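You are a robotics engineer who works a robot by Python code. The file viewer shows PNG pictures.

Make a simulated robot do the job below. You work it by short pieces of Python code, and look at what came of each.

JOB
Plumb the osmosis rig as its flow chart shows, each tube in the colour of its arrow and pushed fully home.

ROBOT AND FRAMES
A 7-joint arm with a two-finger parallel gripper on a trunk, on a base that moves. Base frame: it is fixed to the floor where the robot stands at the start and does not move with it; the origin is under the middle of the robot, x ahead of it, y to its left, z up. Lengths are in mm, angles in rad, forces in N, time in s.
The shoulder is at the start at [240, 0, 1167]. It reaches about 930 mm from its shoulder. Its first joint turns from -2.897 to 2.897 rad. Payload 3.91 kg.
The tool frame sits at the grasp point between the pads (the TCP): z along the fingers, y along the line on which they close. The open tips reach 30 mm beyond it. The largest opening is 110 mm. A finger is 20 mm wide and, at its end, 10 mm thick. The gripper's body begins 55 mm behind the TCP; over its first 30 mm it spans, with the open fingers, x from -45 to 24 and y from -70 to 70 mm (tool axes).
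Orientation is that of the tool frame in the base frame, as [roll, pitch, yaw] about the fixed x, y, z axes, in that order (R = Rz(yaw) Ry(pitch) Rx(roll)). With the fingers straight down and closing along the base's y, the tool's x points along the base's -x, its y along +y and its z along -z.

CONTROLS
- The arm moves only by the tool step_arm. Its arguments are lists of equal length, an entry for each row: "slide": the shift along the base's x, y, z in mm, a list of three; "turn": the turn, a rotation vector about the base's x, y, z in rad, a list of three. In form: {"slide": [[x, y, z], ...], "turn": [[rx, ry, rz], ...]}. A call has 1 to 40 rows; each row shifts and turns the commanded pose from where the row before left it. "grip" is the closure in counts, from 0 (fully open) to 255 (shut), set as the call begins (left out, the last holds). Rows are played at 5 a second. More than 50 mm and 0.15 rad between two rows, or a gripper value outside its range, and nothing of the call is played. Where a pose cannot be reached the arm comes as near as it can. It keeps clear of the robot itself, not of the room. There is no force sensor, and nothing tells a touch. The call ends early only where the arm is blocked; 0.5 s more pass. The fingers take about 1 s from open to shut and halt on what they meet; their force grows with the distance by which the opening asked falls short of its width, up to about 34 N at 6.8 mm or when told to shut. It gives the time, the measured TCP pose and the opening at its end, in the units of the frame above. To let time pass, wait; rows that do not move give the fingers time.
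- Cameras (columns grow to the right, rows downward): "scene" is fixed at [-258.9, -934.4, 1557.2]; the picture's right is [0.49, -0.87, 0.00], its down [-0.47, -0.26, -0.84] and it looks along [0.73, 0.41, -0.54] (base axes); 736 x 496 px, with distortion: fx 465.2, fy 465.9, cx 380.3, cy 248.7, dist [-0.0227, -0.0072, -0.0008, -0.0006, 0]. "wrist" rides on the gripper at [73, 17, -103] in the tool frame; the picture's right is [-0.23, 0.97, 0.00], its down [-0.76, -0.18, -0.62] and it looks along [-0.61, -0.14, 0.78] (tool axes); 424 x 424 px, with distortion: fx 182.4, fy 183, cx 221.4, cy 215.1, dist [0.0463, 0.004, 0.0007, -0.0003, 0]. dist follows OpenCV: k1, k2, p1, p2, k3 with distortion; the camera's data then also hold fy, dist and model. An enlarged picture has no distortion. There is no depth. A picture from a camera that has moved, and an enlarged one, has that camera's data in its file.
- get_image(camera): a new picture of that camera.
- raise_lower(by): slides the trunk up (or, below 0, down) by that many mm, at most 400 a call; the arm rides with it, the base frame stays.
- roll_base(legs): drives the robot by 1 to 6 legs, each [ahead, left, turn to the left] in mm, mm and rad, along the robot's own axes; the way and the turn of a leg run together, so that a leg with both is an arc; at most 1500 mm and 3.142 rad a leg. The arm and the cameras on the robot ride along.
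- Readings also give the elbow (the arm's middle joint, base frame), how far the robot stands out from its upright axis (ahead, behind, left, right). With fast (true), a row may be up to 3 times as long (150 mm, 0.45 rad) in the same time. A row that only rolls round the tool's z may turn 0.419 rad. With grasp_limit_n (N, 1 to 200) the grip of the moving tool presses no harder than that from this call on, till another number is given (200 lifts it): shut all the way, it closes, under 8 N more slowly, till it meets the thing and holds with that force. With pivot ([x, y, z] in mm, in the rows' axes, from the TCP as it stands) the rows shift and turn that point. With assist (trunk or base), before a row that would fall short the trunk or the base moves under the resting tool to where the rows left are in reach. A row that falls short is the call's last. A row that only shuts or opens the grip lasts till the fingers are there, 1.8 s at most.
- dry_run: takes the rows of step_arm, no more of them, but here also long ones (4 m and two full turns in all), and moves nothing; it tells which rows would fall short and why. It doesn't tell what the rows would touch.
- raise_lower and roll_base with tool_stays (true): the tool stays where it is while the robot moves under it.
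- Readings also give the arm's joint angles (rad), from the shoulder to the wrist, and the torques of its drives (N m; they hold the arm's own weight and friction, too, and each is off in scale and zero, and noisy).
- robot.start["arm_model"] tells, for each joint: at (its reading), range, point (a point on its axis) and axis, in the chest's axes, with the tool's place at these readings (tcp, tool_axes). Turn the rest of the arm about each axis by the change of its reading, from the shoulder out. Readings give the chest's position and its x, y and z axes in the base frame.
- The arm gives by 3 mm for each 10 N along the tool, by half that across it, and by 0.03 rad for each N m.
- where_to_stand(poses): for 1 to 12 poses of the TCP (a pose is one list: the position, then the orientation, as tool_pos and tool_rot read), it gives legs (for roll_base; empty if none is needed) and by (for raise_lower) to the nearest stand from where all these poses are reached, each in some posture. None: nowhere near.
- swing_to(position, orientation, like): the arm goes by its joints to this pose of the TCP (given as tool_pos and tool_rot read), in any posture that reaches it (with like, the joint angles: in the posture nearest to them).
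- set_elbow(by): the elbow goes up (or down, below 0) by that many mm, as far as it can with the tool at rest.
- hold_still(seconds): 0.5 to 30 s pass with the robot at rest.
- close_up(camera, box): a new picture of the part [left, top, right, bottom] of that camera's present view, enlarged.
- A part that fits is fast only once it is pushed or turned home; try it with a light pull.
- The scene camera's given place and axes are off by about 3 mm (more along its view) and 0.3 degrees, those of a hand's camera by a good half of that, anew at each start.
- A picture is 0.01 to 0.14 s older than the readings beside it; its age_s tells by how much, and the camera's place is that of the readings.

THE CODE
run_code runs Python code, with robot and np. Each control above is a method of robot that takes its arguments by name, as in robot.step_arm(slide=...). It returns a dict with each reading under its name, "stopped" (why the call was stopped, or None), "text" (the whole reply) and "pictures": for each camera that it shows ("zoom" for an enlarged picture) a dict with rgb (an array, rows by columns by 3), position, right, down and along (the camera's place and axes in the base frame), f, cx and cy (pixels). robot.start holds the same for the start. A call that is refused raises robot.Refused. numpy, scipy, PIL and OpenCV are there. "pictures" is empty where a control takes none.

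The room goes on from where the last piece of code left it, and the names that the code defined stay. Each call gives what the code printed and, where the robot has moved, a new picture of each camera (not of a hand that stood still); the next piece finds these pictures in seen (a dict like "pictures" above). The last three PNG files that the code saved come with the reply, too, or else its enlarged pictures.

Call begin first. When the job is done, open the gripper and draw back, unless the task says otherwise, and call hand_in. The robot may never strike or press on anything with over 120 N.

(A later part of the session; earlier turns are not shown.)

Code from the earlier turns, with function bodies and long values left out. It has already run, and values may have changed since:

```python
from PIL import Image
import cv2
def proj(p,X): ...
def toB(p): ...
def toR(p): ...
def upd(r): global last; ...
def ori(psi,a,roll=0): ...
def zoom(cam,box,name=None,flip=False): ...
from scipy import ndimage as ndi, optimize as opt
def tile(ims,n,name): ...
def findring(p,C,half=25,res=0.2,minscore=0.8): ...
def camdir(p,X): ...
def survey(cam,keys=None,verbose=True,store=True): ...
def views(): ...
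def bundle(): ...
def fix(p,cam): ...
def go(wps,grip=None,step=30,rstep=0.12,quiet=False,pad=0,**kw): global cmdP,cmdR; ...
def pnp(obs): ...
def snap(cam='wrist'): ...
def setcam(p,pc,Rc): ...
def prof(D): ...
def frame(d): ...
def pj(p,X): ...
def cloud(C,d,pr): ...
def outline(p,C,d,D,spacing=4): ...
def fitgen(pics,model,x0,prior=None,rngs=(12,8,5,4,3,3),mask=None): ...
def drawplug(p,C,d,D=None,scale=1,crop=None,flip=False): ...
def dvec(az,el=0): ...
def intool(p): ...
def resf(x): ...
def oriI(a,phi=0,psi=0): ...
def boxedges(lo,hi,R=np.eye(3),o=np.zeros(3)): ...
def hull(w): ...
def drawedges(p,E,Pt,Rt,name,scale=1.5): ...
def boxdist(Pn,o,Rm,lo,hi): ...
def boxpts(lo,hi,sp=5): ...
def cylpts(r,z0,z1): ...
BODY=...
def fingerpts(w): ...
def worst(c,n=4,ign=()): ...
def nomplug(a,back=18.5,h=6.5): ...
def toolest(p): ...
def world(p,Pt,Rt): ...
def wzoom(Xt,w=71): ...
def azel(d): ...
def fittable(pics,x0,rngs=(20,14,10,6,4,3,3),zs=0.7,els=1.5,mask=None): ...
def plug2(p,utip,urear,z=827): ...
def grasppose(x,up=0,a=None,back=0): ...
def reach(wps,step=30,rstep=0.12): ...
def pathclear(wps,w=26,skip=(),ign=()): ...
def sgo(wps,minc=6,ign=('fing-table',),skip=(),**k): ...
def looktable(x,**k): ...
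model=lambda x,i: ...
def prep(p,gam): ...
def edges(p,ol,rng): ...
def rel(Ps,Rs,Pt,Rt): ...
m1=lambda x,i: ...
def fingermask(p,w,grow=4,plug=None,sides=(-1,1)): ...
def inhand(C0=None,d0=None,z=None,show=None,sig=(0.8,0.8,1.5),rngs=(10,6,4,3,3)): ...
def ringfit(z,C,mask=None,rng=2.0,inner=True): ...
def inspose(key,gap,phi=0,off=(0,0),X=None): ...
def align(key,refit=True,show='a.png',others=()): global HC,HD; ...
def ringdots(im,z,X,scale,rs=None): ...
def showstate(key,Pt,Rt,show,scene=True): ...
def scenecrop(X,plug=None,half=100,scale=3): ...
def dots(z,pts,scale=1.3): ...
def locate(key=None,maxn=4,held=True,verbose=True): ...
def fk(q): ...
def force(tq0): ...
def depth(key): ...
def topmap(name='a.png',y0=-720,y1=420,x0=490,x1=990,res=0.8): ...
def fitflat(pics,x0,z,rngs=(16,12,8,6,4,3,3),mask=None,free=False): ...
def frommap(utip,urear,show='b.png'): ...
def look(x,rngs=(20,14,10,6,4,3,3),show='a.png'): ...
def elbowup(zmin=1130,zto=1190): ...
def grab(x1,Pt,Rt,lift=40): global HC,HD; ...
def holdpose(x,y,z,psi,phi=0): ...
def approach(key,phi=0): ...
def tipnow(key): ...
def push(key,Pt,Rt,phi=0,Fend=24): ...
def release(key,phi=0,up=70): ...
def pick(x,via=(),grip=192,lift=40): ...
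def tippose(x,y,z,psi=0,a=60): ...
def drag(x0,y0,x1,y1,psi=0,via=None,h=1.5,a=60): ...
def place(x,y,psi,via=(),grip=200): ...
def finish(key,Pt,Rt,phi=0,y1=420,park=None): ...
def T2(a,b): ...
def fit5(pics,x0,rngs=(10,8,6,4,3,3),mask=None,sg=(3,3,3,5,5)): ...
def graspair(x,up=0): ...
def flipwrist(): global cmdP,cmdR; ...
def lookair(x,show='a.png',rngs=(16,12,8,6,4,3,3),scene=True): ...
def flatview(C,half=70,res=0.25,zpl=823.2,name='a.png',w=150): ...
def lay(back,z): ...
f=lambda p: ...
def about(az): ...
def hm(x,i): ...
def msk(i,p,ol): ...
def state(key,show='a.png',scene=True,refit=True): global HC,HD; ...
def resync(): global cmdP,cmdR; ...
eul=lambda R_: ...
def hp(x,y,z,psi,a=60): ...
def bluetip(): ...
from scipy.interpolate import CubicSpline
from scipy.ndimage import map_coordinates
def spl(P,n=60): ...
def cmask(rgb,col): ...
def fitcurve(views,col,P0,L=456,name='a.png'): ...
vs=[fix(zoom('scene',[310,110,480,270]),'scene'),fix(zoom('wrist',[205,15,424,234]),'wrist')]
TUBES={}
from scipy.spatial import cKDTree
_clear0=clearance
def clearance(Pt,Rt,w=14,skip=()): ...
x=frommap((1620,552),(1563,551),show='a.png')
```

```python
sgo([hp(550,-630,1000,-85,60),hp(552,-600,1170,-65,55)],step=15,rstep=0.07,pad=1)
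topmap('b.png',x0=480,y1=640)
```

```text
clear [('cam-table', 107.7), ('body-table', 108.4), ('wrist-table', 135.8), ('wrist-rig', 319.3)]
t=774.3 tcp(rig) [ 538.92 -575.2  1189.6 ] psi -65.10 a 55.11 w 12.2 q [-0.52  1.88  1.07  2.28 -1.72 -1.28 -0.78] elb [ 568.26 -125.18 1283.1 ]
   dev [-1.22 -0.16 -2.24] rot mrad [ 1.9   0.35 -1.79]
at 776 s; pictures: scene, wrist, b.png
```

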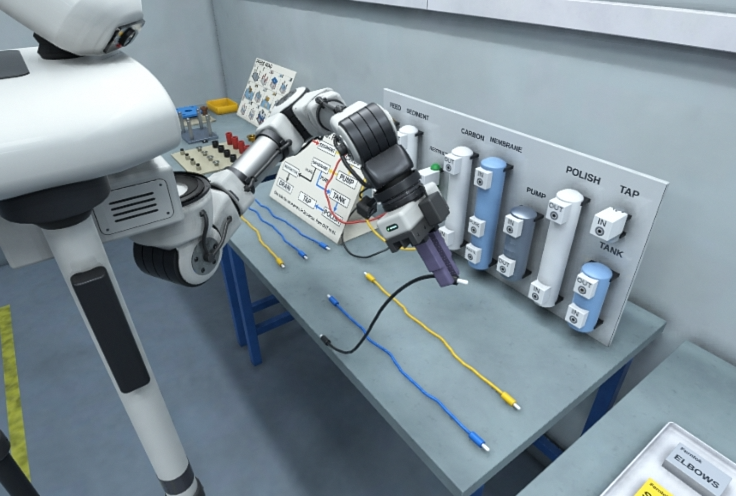

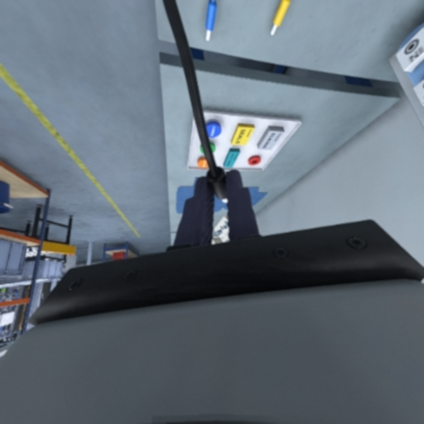

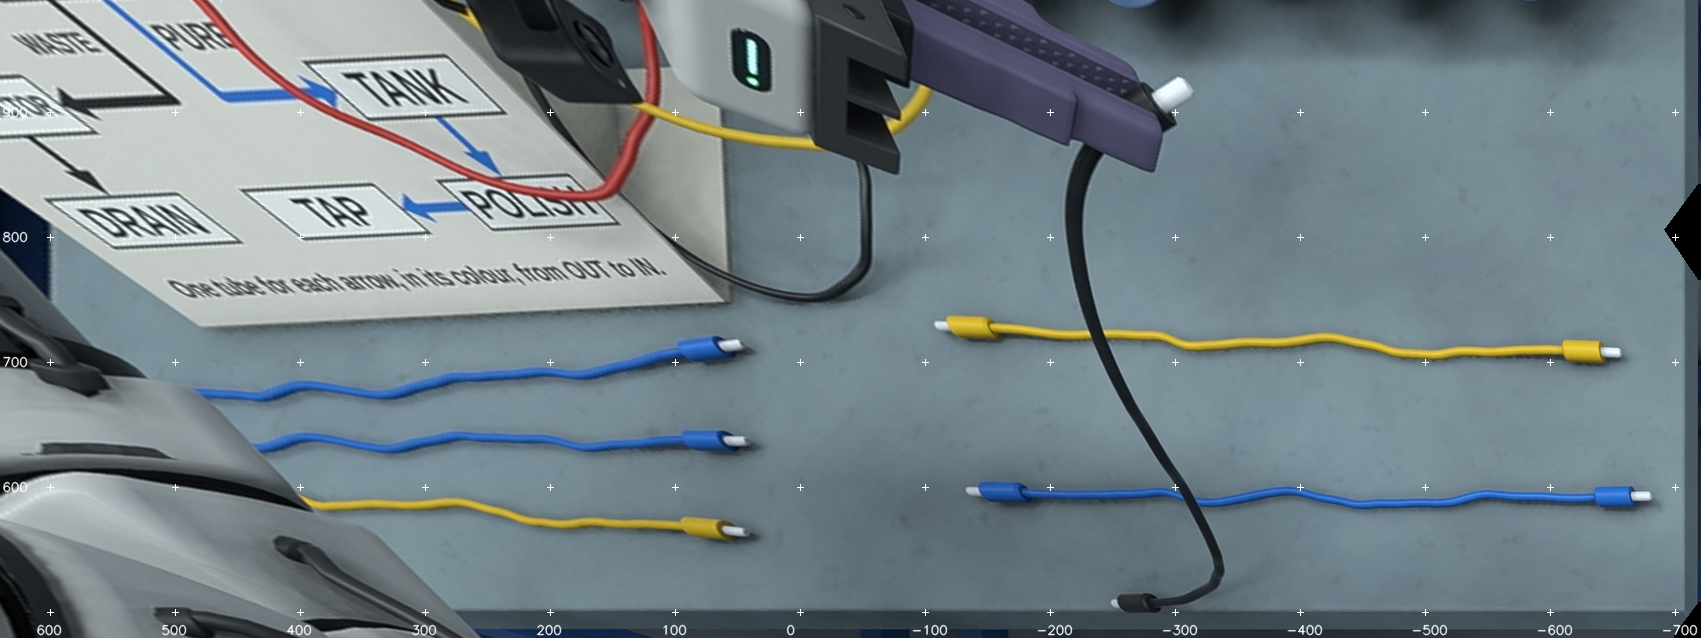

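```python
sgo([hp(575,-560,1290,-50,45),hp(600,-520,1370,-40,35)],step=12,rstep=0.06,pad=1)
upd(robot.hold_still(seconds=2))
sgo([hp(705,-110,1370,-35,35)],step=12,rstep=0.06,pad=1)
upd(robot.hold_still(seconds=4))
topmap('b.png',x0=480,y1=640)
```

```text
clear [('body-rig', 359.6), ('fing-rig', 361.3), ('wrist-rig', 393.6), ('cam-table', 396.3)]
t=779.8 tcp(rig) [ 572.23 -499.62 1379.2 ] psi -39.77 a 35.00 w 12.2 q [-0.64  1.96  0.63  2.15 -1.61 -1.56 -1.03] elb [ 529.19  -91.44 1320.8 ]
   dev [-2.03 -0.96 -1.87] rot mrad [ 0.22 -0.27  4.02]
clear [('fing-rig', 286.5), ('fing-yA', 316.7), ('fing-plugs', 318.1), ('body-rig', 341.3)]
t=790.4 tcp(rig) [ 676.38  -91.33 1379.7 ] psi -35.02 a 34.94 w 12.2 q [-1.22  1.52  0.44  1.74 -1.79 -1.73 -0.02] elb [ 399.13   67.35 1168.5 ]
   dev [-1.11 -0.34 -1.37] rot mrad [-5.6   2.58 -0.41]
at 796 s; pictures: scene, wrist, b.png
```

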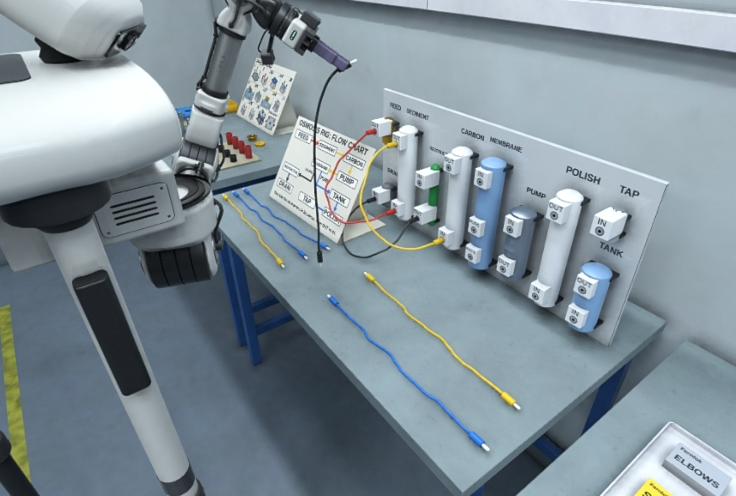

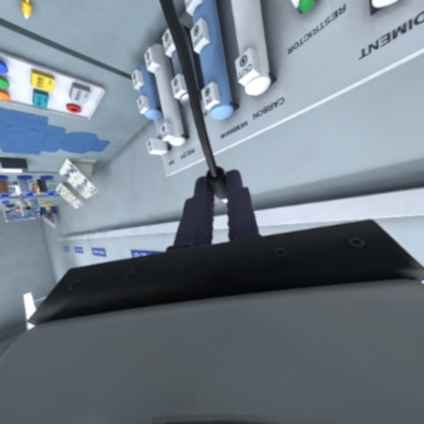

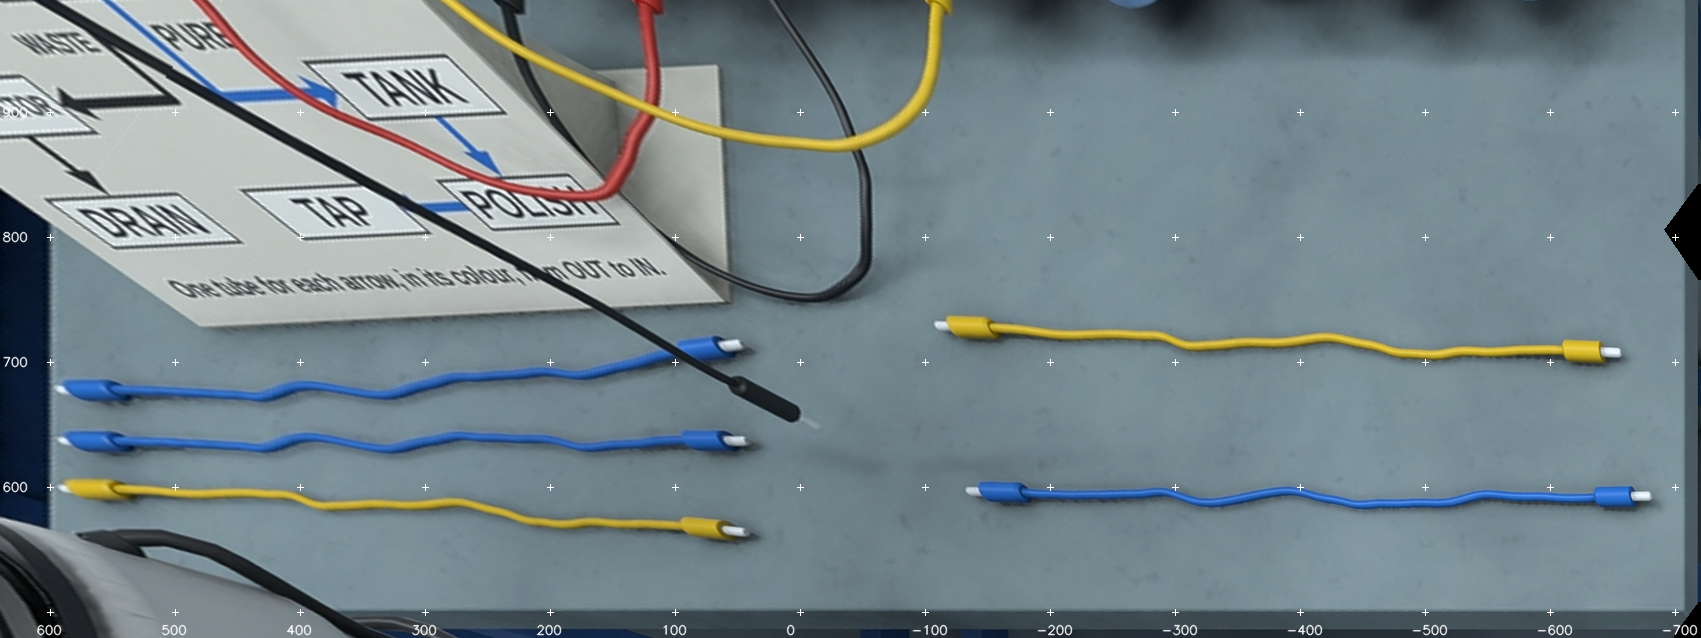

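```python
sgo([hp(715,-110,1345,-35,35),hp(715,-220,1308,-35,35),hp(690,-325,1245,-50,45),hp(660,-440,1130,-72,55)],step=12,rstep=0.06,pad=2)
upd(robot.hold_still(seconds=2))
topmap('b.png',x0=480,y1=640)
```

```text
clear [('body-rig', 242.4), ('fing-rig', 244.5), ('wrist-rig', 270.1), ('cam-rig', 281.8)]
t=803.9 tcp(rig) [ 650.21 -415.33 1151.2 ] psi -71.66 a 55.11 w 12.2 q [-0.81  1.36  0.94  2.19 -1.7  -1.6  -0.11] elb [ 527.22  -29.29 1100.2 ]
   dev [-1.06 -1.55 -0.64] rot mrad [0.85 3.38 5.99]
at 806 s; pictures: scene, wrist, b.png
```

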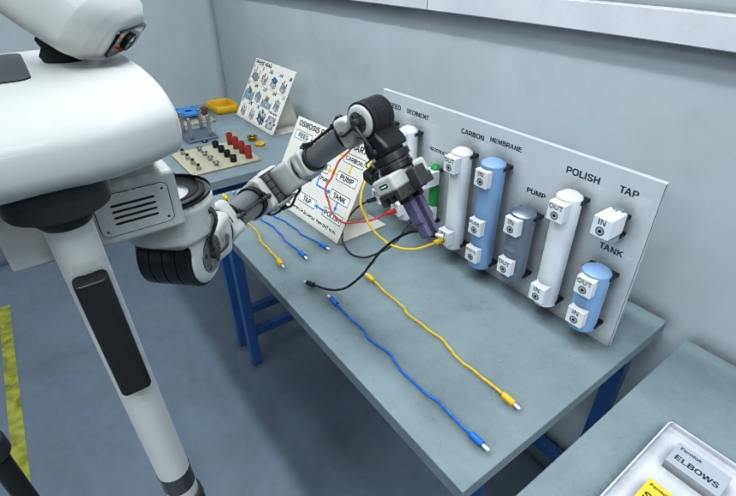

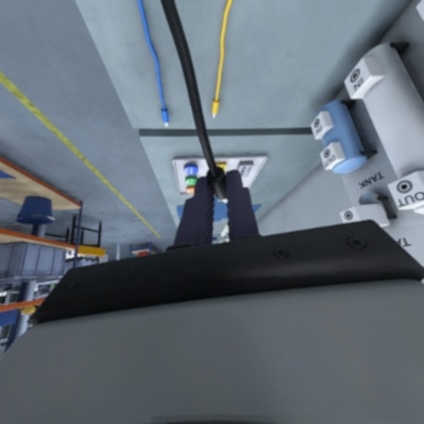

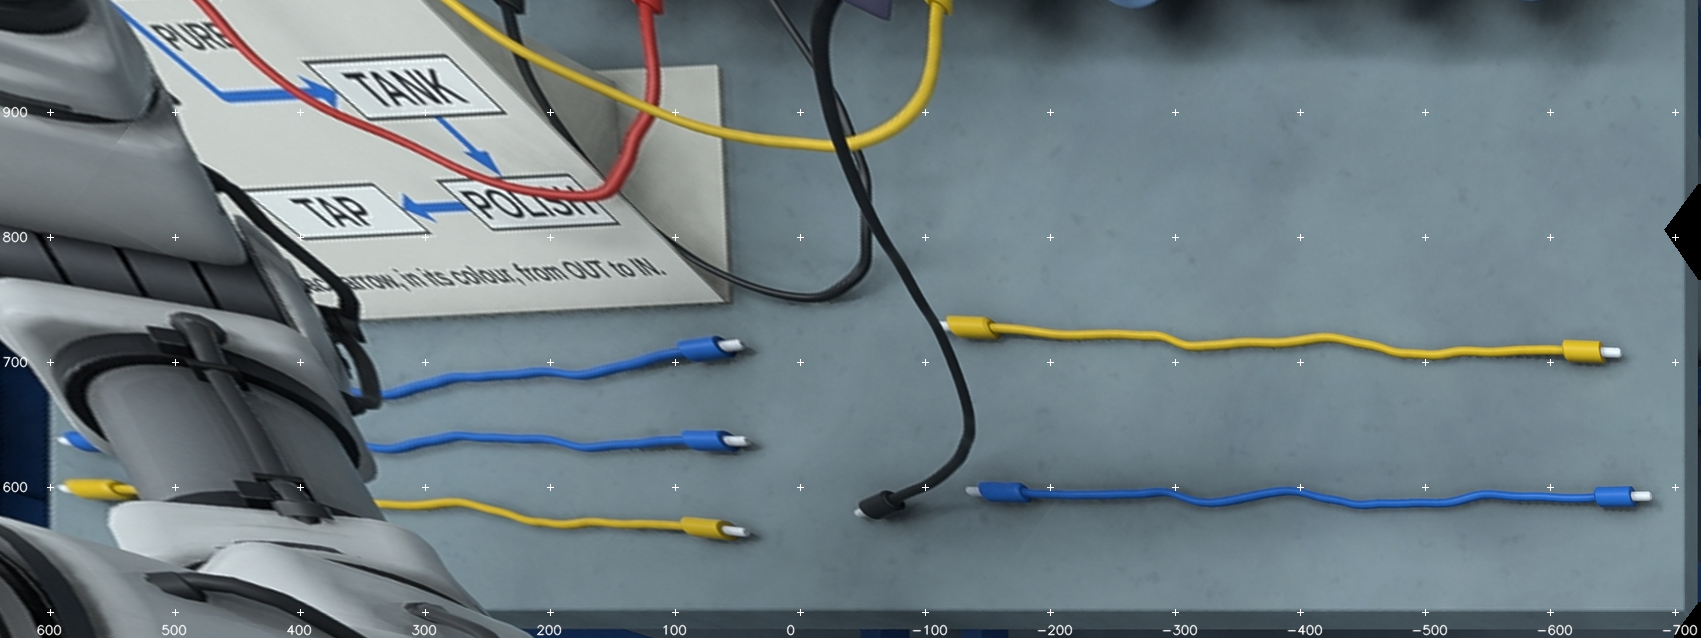

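```python
sgo([hp(740,-430,1150,-80,55),hp(735,-470,1110,-82,57)],step=10,rstep=0.06,pad=2)
upd(robot.hold_still(seconds=2))
topmap('b.png',x0=480,y1=640)
```

```text
clear [('body-rig', 156.9), ('wrist-rig', 176.9), ('fing-rig', 177.6), ('cam-rig', 179.8)]
t=809.4 tcp(rig) [ 730.24 -444.6  1132.  ] psi -81.71 a 56.88 w 12.2 q [-0.65  1.37  1.01  1.88 -1.68 -1.6   0.22] elb [ 560.75  -72.77 1104.6 ]
   dev [-0.82 -1.17 -0.8 ] rot mrad [-2.57  3.52  5.07]
at 811 s; pictures: scene, wrist, b.png
```

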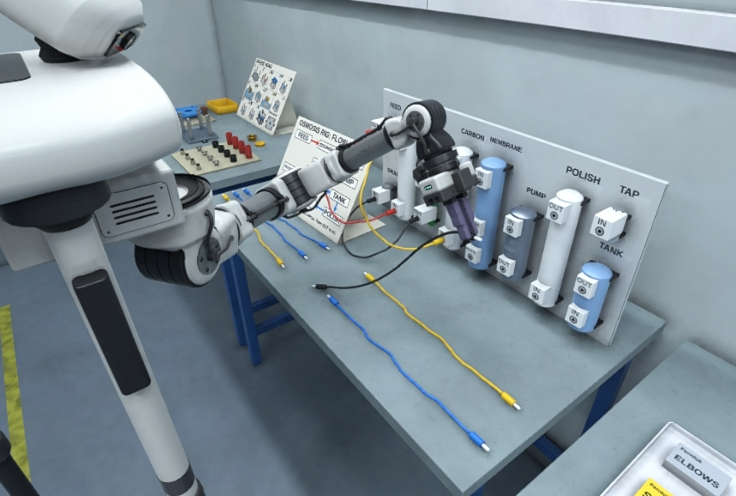

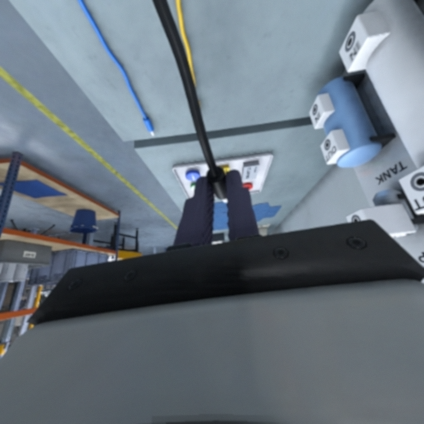

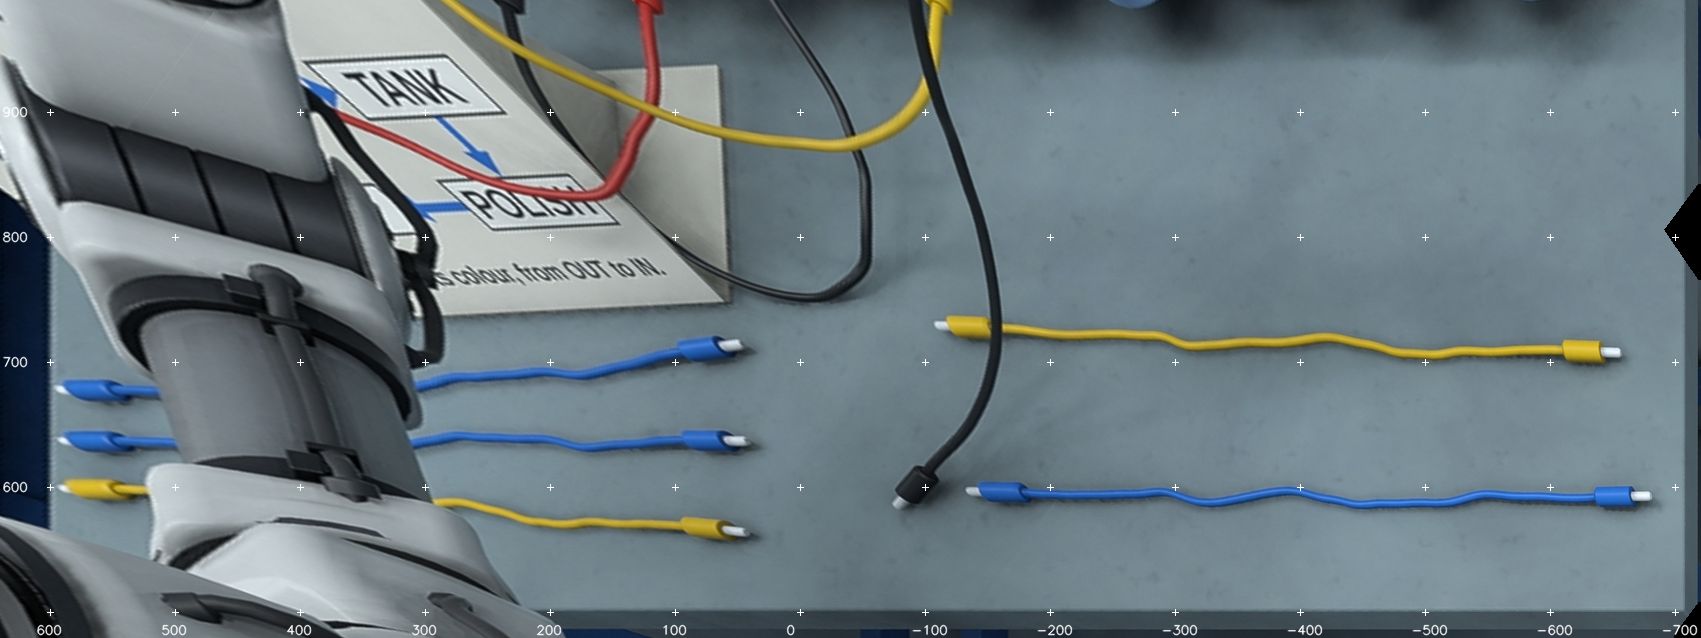

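```python
sgo([hp(745,-320,1260,-55,45),hp(770,-170,1370,-35,35),hp(778,-120,1370,-35,35)],step=12,rstep=0.06,pad=1)
upd(robot.hold_still(seconds=4))
sgo([hp(780,-125,1345,-35,35),hp(780,-235,1308,-35,35),hp(745,-345,1245,-52,45),hp(695,-460,1130,-75,55)],step=12,rstep=0.06,pad=2)
upd(robot.hold_still(seconds=2))
topmap('b.png',x0=480,y1=640)
```

```text
clear [('body-rig', 157.9), ('wrist-rig', 176.9), ('fing-rig', 177.6), ('cam-rig', 179.8)]
t=819.6 tcp(rig) [ 748.68 -100.51 1379.9 ] psi -35.02 a 35.05 w 12.2 q [-1.11  1.56  0.52  1.59 -1.69 -1.66  0.06] elb [ 438.66   47.47 1186.  ]
   dev [-1.81  0.47 -1.17] rot mrad [-2.1   2.6  -0.31]
clear [('fing-rig', 188.4), ('body-rig', 202.6), ('wrist-rig', 231.1), ('cam-rig', 239.6)]
t=831.8 tcp(rig) [ 687.14 -432.52 1152.8 ] psi -74.77 a 55.34 w 12.2 q [-0.73  1.37  0.96  2.06 -1.68 -1.59  0.  ] elb [ 544.66  -50.57 1104.5 ]
   dev [-0.51  0.84  0.96] rot mrad [5.1  3.59 3.92]
at 834 s; pictures: scene, wrist, b.png
```

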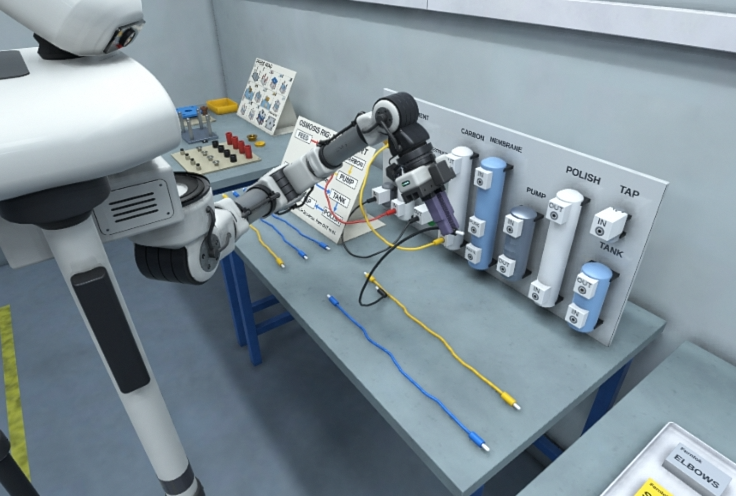

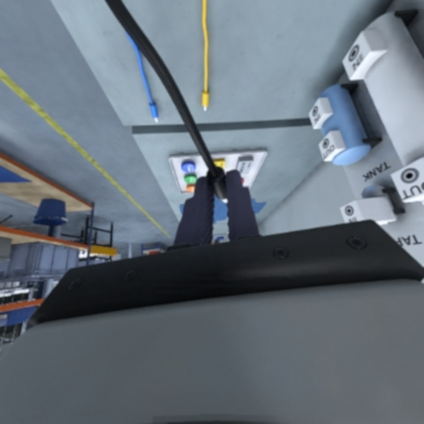

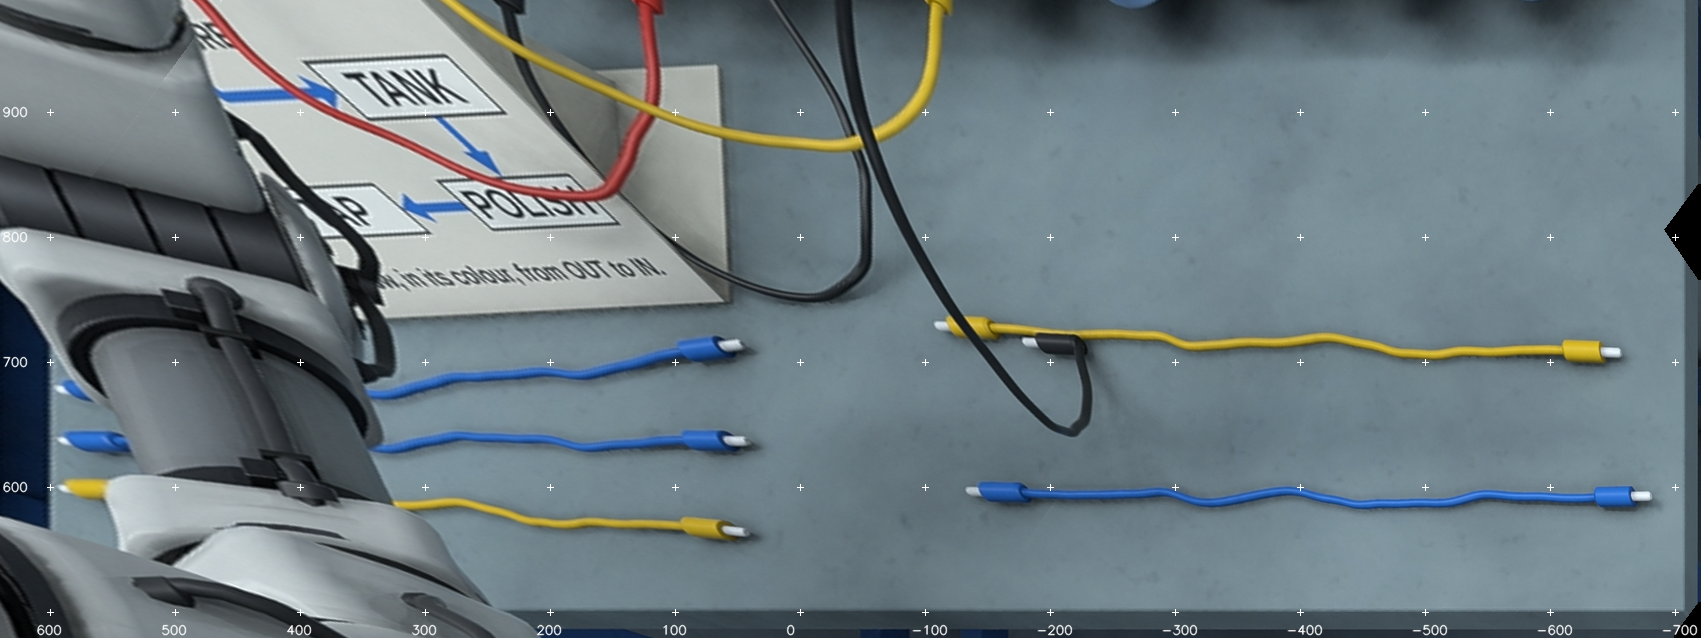

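```python
sgo([hp(650,-555,1130,-85,55)],step=8,rstep=0.06,pad=2)
upd(robot.hold_still(seconds=2))
topmap('b.png',x0=480,y1=640)
```

```text
clear [('body-rig', 204.6), ('fing-rig', 220.8), ('wrist-rig', 231.1), ('cam-rig', 239.6)]
t=836.9 tcp(rig) [ 646.49 -526.95 1151.3 ] psi -84.65 a 55.39 w 12.2 q [-0.52  1.42  1.    2.05 -1.68 -1.54 -0.04] elb [ 584.16 -114.37 1120.9 ]
   dev [-0.9   0.54 -0.54] rot mrad [6.72 1.92 6.03]
at 839 s; pictures: scene, wrist, b.png
```

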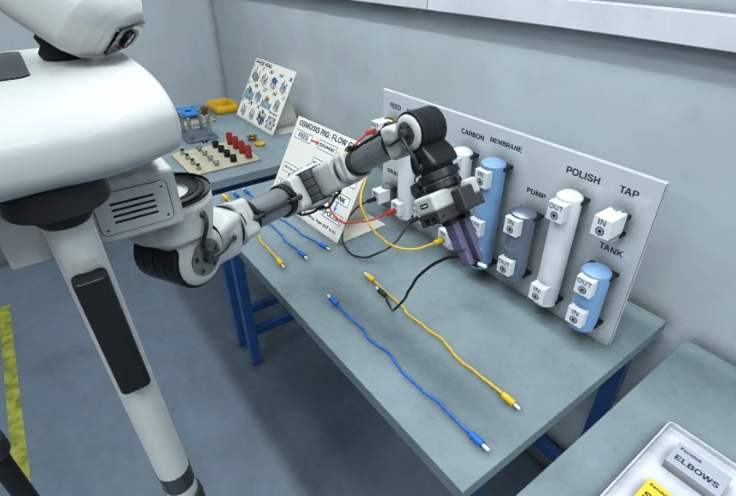

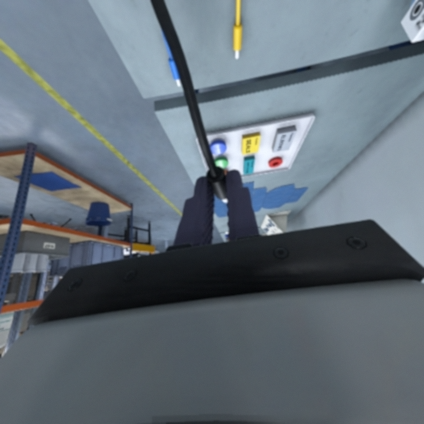

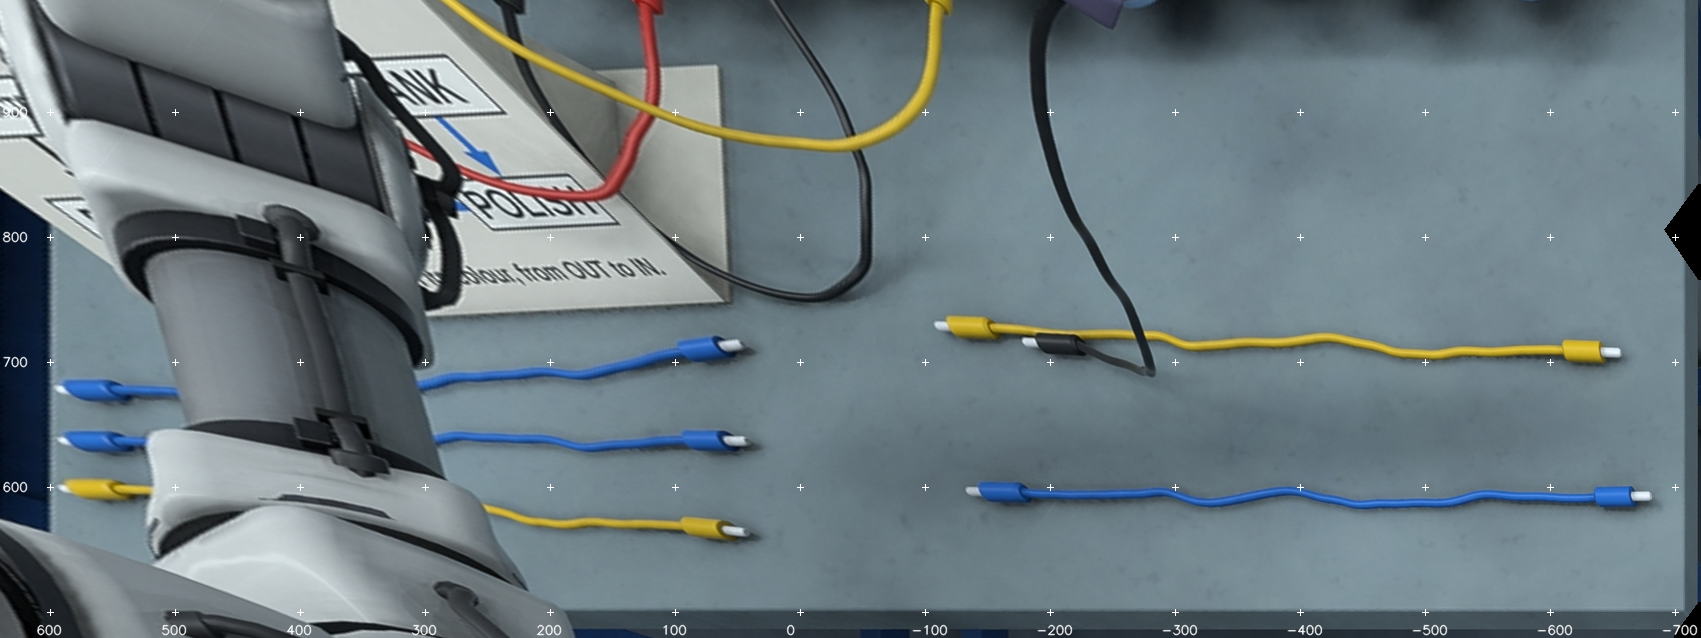

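```python
sgo([hp(605,-575,1130,-88,55)],step=6,rstep=0.06,pad=2)
upd(robot.hold_still(seconds=2))
topmap('b.png',x0=480,y1=640)
```

```text
clear [('body-rig', 234.1), ('wrist-rig', 258.2), ('fing-rig', 258.8), ('cam-rig', 264.7)]
t=841.0 tcp(rig) [ 603.61 -548.41 1152.1 ] psi -87.93 a 55.22 w 12.2 q [-0.48  1.42  1.    2.13 -1.68 -1.53 -0.11] elb [ 594.67 -123.62 1123.4 ]
   dev [-0.23 -1.03  0.26] rot mrad [ 3.91 -1.17  1.21]
at 843 s; pictures: scene, wrist, b.png
```

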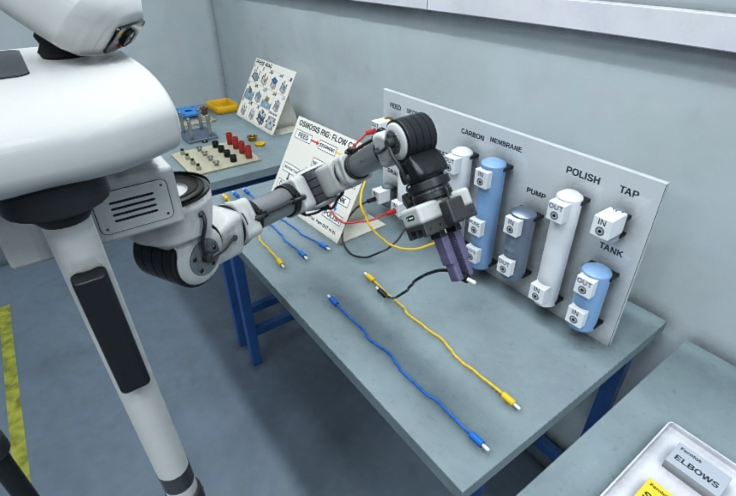

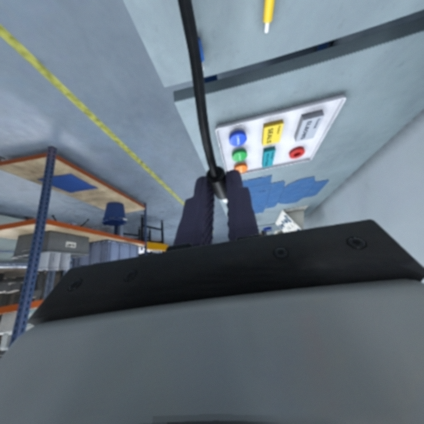

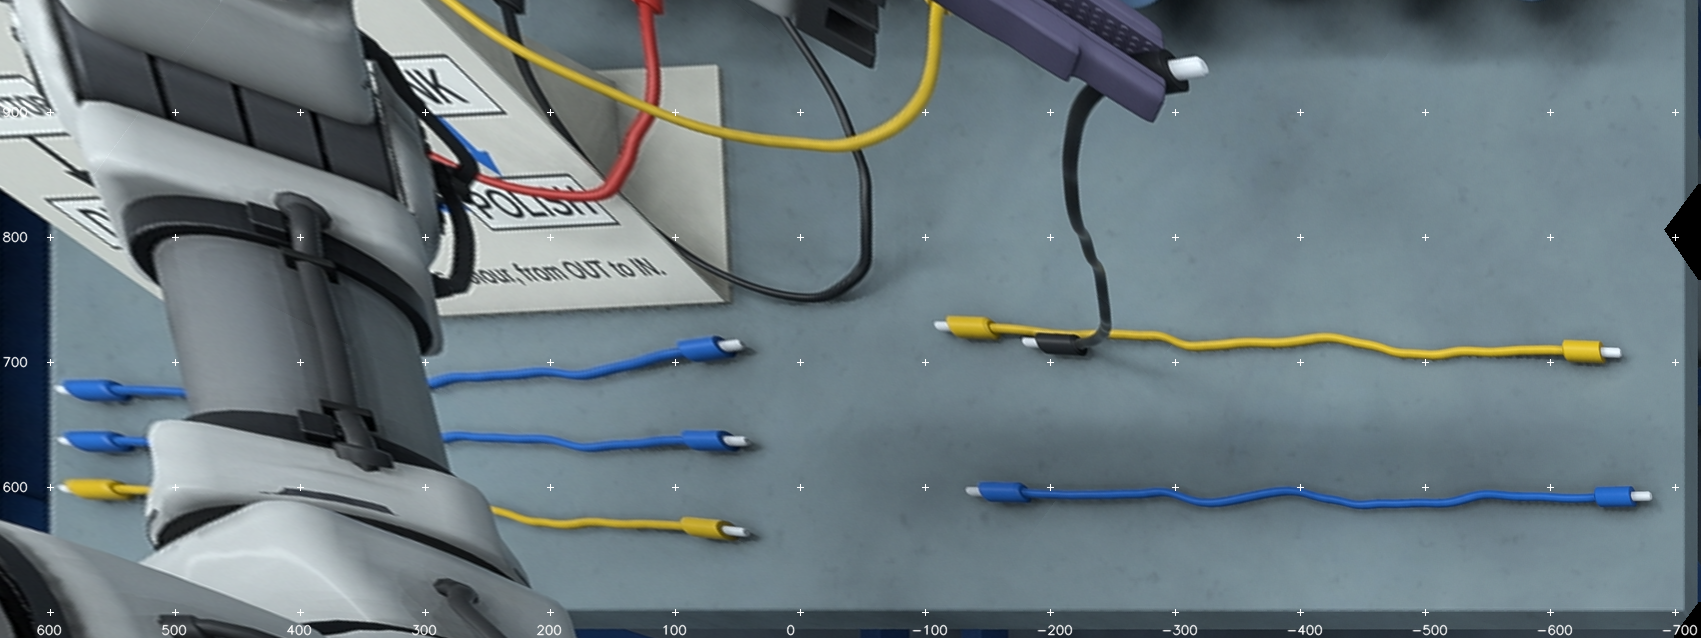

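```python
z=zoom('scene',[350,255,450,322],'a.png')
```

```text
at 843 s; pictures: a.png
```

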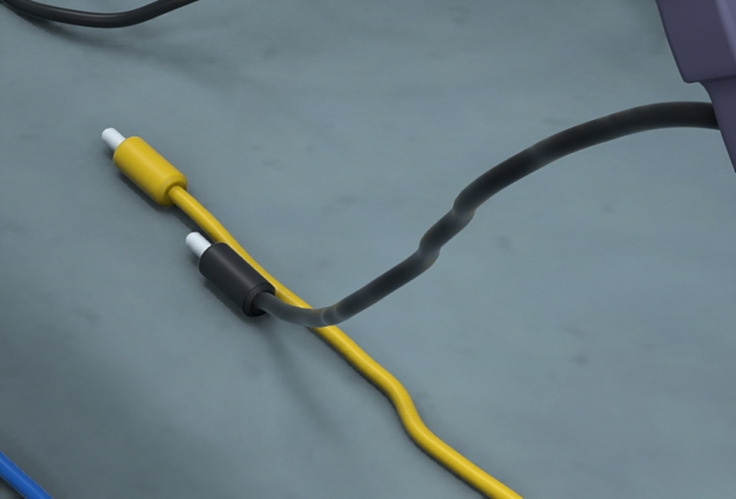

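```python
for a,psi in ((35,-88),(25,-88),(35,-70),(15,-88)):
    print(a,psi,reach([hp(620,-420,1260,psi,45),hp(655,-260,1365,psi,a),hp(655,-170,1365,psi,a)]))
```

```text
35 -88 True
25 -88 True
35 -70 True
15 -88 True
at 843 s; pictures: scene, wrist
```

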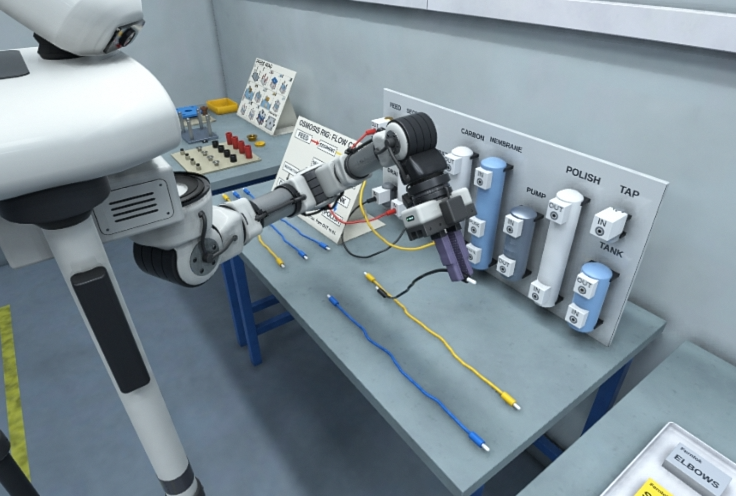

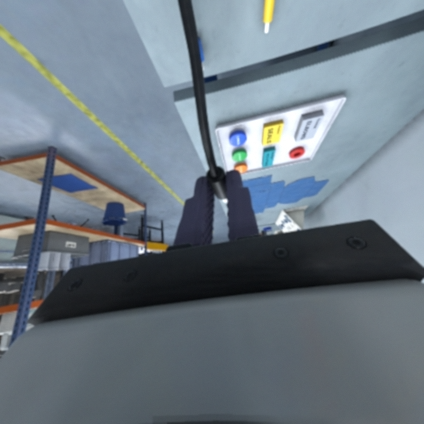

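```python
sgo([hp(640,-440,1260,-90,45),hp(655,-300,1368,-90,35),hp(655,-170,1368,-90,35)],step=12,rstep=0.06,pad=1)
upd(robot.hold_still(seconds=4))
z1=snap('scene')['rgb']
sgo([hp(655,-175,1345,-90,35),hp(655,-295,1308,-90,35),hp(655,-395,1245,-90,45),hp(655,-505,1130,-90,55)],step=12,rstep=0.06,pad=2)
upd(robot.hold_still(seconds=1.5))
topmap('b.png',x0=480,y1=640); Image.fromarray(z1).save('a.png')
```

```text
clear [('body-rig', 265.7), ('cam-rig', 277.4), ('fing-rig', 288.8), ('wrist-rig', 293.1)]
t=852.5 tcp(rig) [ 654.1  -136.07 1379.3 ] psi -90.03 a 35.11 w 12.2 q [-1.09  1.61  0.58  1.39 -2.41 -1.96  0.62] elb [ 445.25   39.44 1200.2 ]
   dev [-0.7   0.49  0.23] rot mrad [ 1.91  6.09 -0.47]
clear [('body-rig', 228.3), ('cam-rig', 238.8), ('wrist-rig', 243.8), ('fing-rig', 251.9)]
t=864.4 tcp(rig) [ 653.62 -477.29 1153.2 ] psi -89.95 a 54.88 w 12.2 q [-0.73  1.52  1.12  2.06 -1.88 -1.39  0.2 ] elb [ 550.3   -51.48 1166.1 ]
   dev [-1.18  0.08  1.36] rot mrad [-2.14  0.48  0.86]
at 866 s; pictures: scene, wrist, b.png, a.png
```

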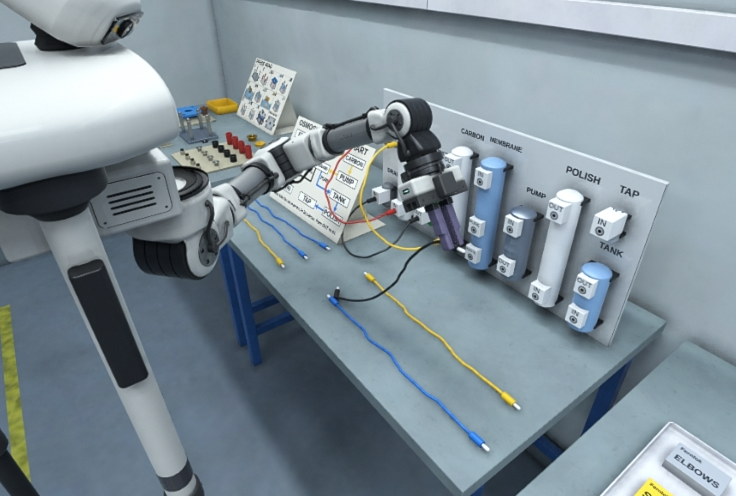

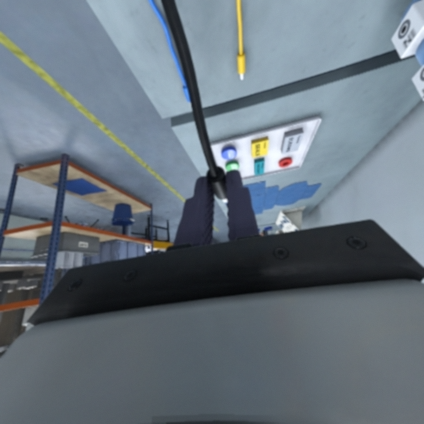

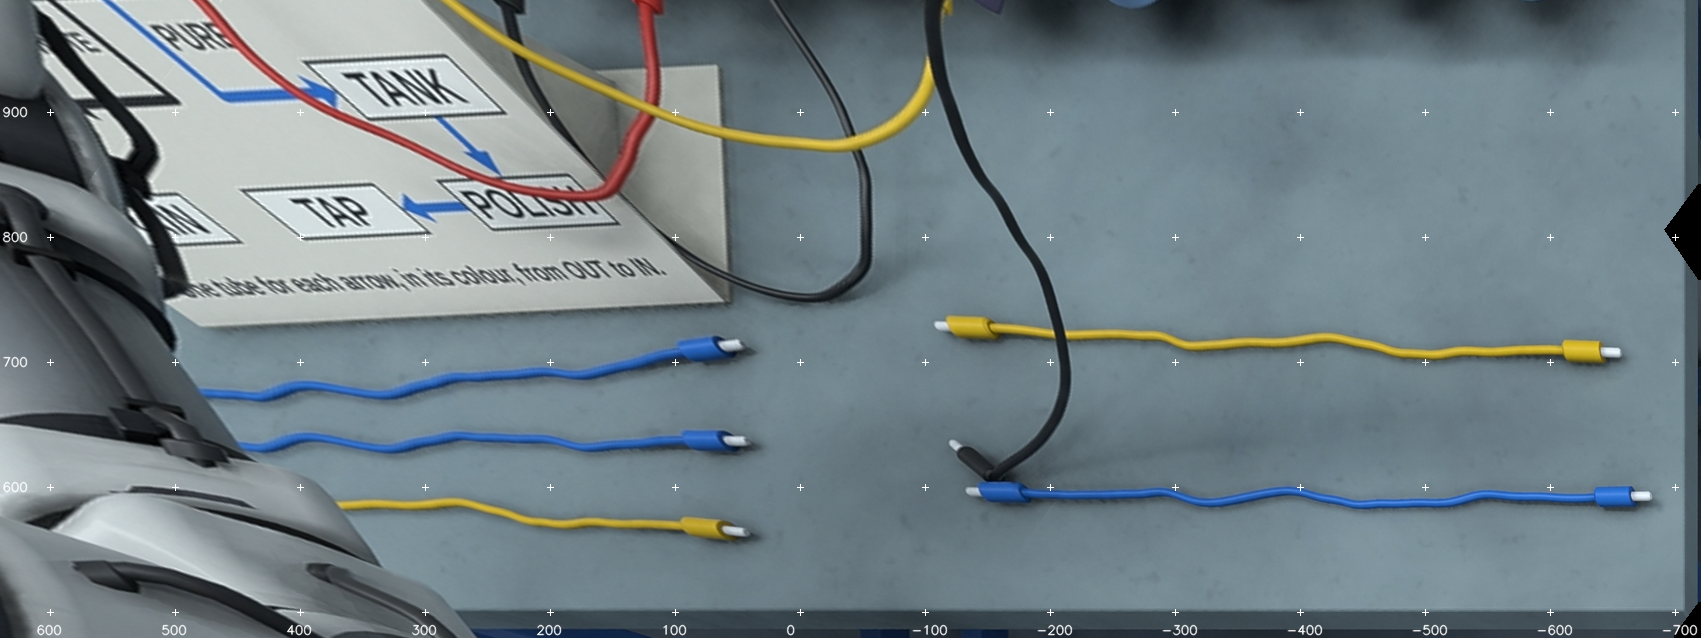

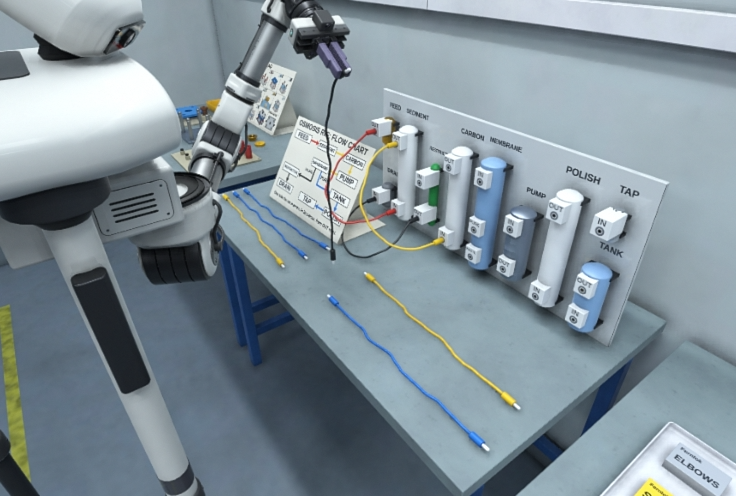

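```python
sgo([hp(770,-510,1130,-80,55),hp(780,-535,1130,-78,55)],step=8,rstep=0.06,pad=2)
upd(robot.hold_still(seconds=1.5))
topmap('b.png',x0=480,y1=640)
```

```text
clear [('body-rig', 117.1), ('fing-rig', 131.2), ('wrist-rig', 142.9), ('cam-rig', 157.1)]
t=870.1 tcp(rig) [ 771.91 -508.11 1152.3 ] psi -78.01 a 55.11 w 12.2 q [-0.56  1.58  1.18  1.7  -1.76 -1.36  0.19] elb [ 584.89 -105.85 1183.9 ]
   dev [-2.15 -0.1   0.46] rot mrad [ 1.55  1.67 -0.15]
at 875 s; pictures: scene, wrist, b.png
```

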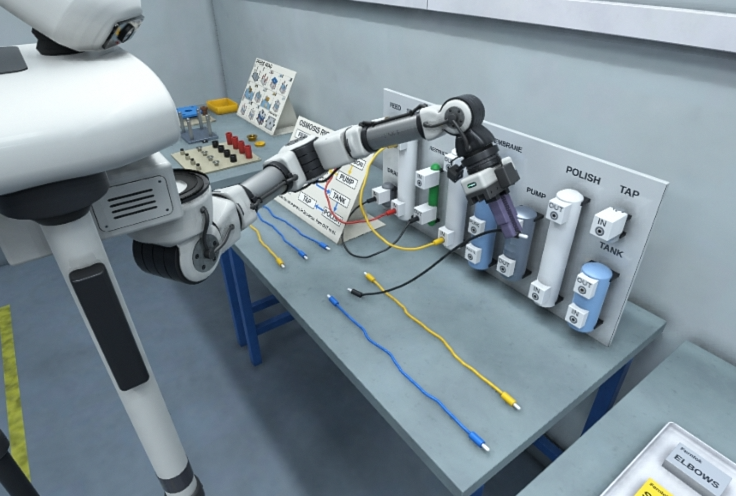

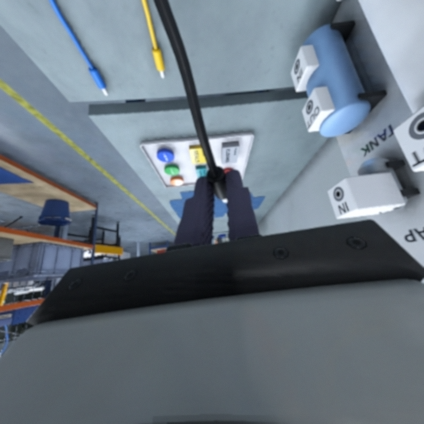

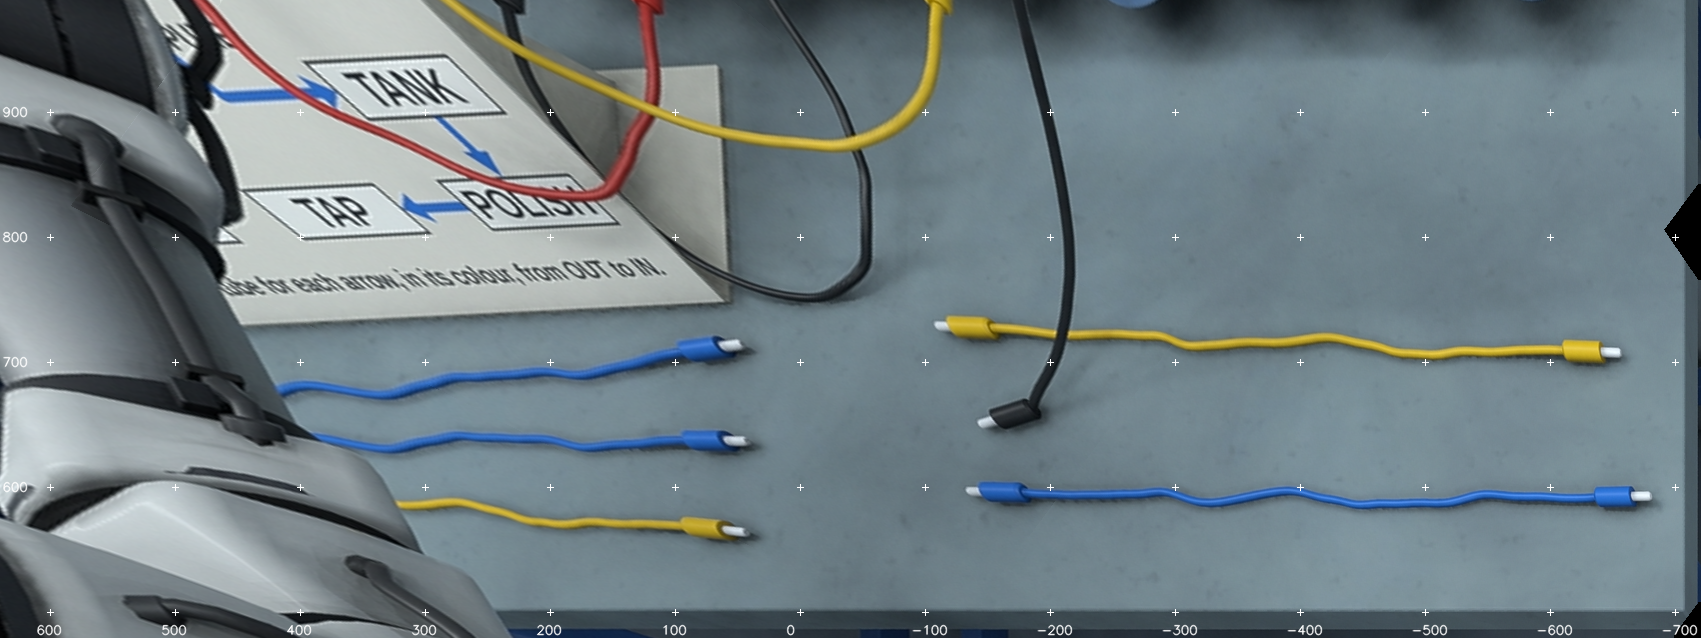

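```python
sgo([hp(774,-600,1040,-75,60),hp(783,-636,950,-75,60),hp(787,-650,880,-75,60)],step=12,rstep=0.06,pad=1)
place(787,-651,-75)
sgo([(toB([720,-540,1080]),ori(-60,60)),(toB([640,-300,1180]),ori(0,60))],step=35,quiet=True)
topmap('b.png',x0=480,y1=640)
```

```text
clear [('body-rig', 96.1), ('wrist-rig', 116.2), ('cam-table', 119.1), ('body-table', 119.8)]
t=882.0 tcp(rig) [ 778.33 -625.87  904.7 ] psi -75.07 a 59.98 w 12.2 q [-0.3   1.36  1.56  1.56 -1.39 -1.06  0.06] elb [ 605.46 -194.91 1087.5 ]
   dev [-1.84 -0.58  0.53] rot mrad [ 0.19 -2.27 -1.3 ]
clear [('cam-table', 89.1), ('body-table', 89.8), ('body-rig', 96.0), ('wrist-rig', 116.2)]
t=884.2 tcp(rig) [ 777.4  -627.48  875.  ] psi -75.16 a 60.03 w 12.2 q [-0.23  1.67  1.96  1.54 -1.72 -0.67  0.06] elb [ 619.65 -217.51 1183.4 ]
   dev [-2.78 -1.19  0.83]
t=888.0 tcp(rig) [ 782.53 -626.98  933.1 ] psi -74.67 a 60.09 w 23.6 q [-0.25  1.74  1.88  1.56 -1.79 -0.74  0.07] elb [ 615.81 -213.51 1213.  ]
   dev [-0.14 -1.38  2.05] rot mrad [ 3.88 -3.35  2.83]
clear [('body-rig', 93.5), ('wrist-rig', 113.0), ('fing-rig', 116.1), ('cam-rig', 145.6)]
at 891 s; pictures: scene, wrist, b.png
```

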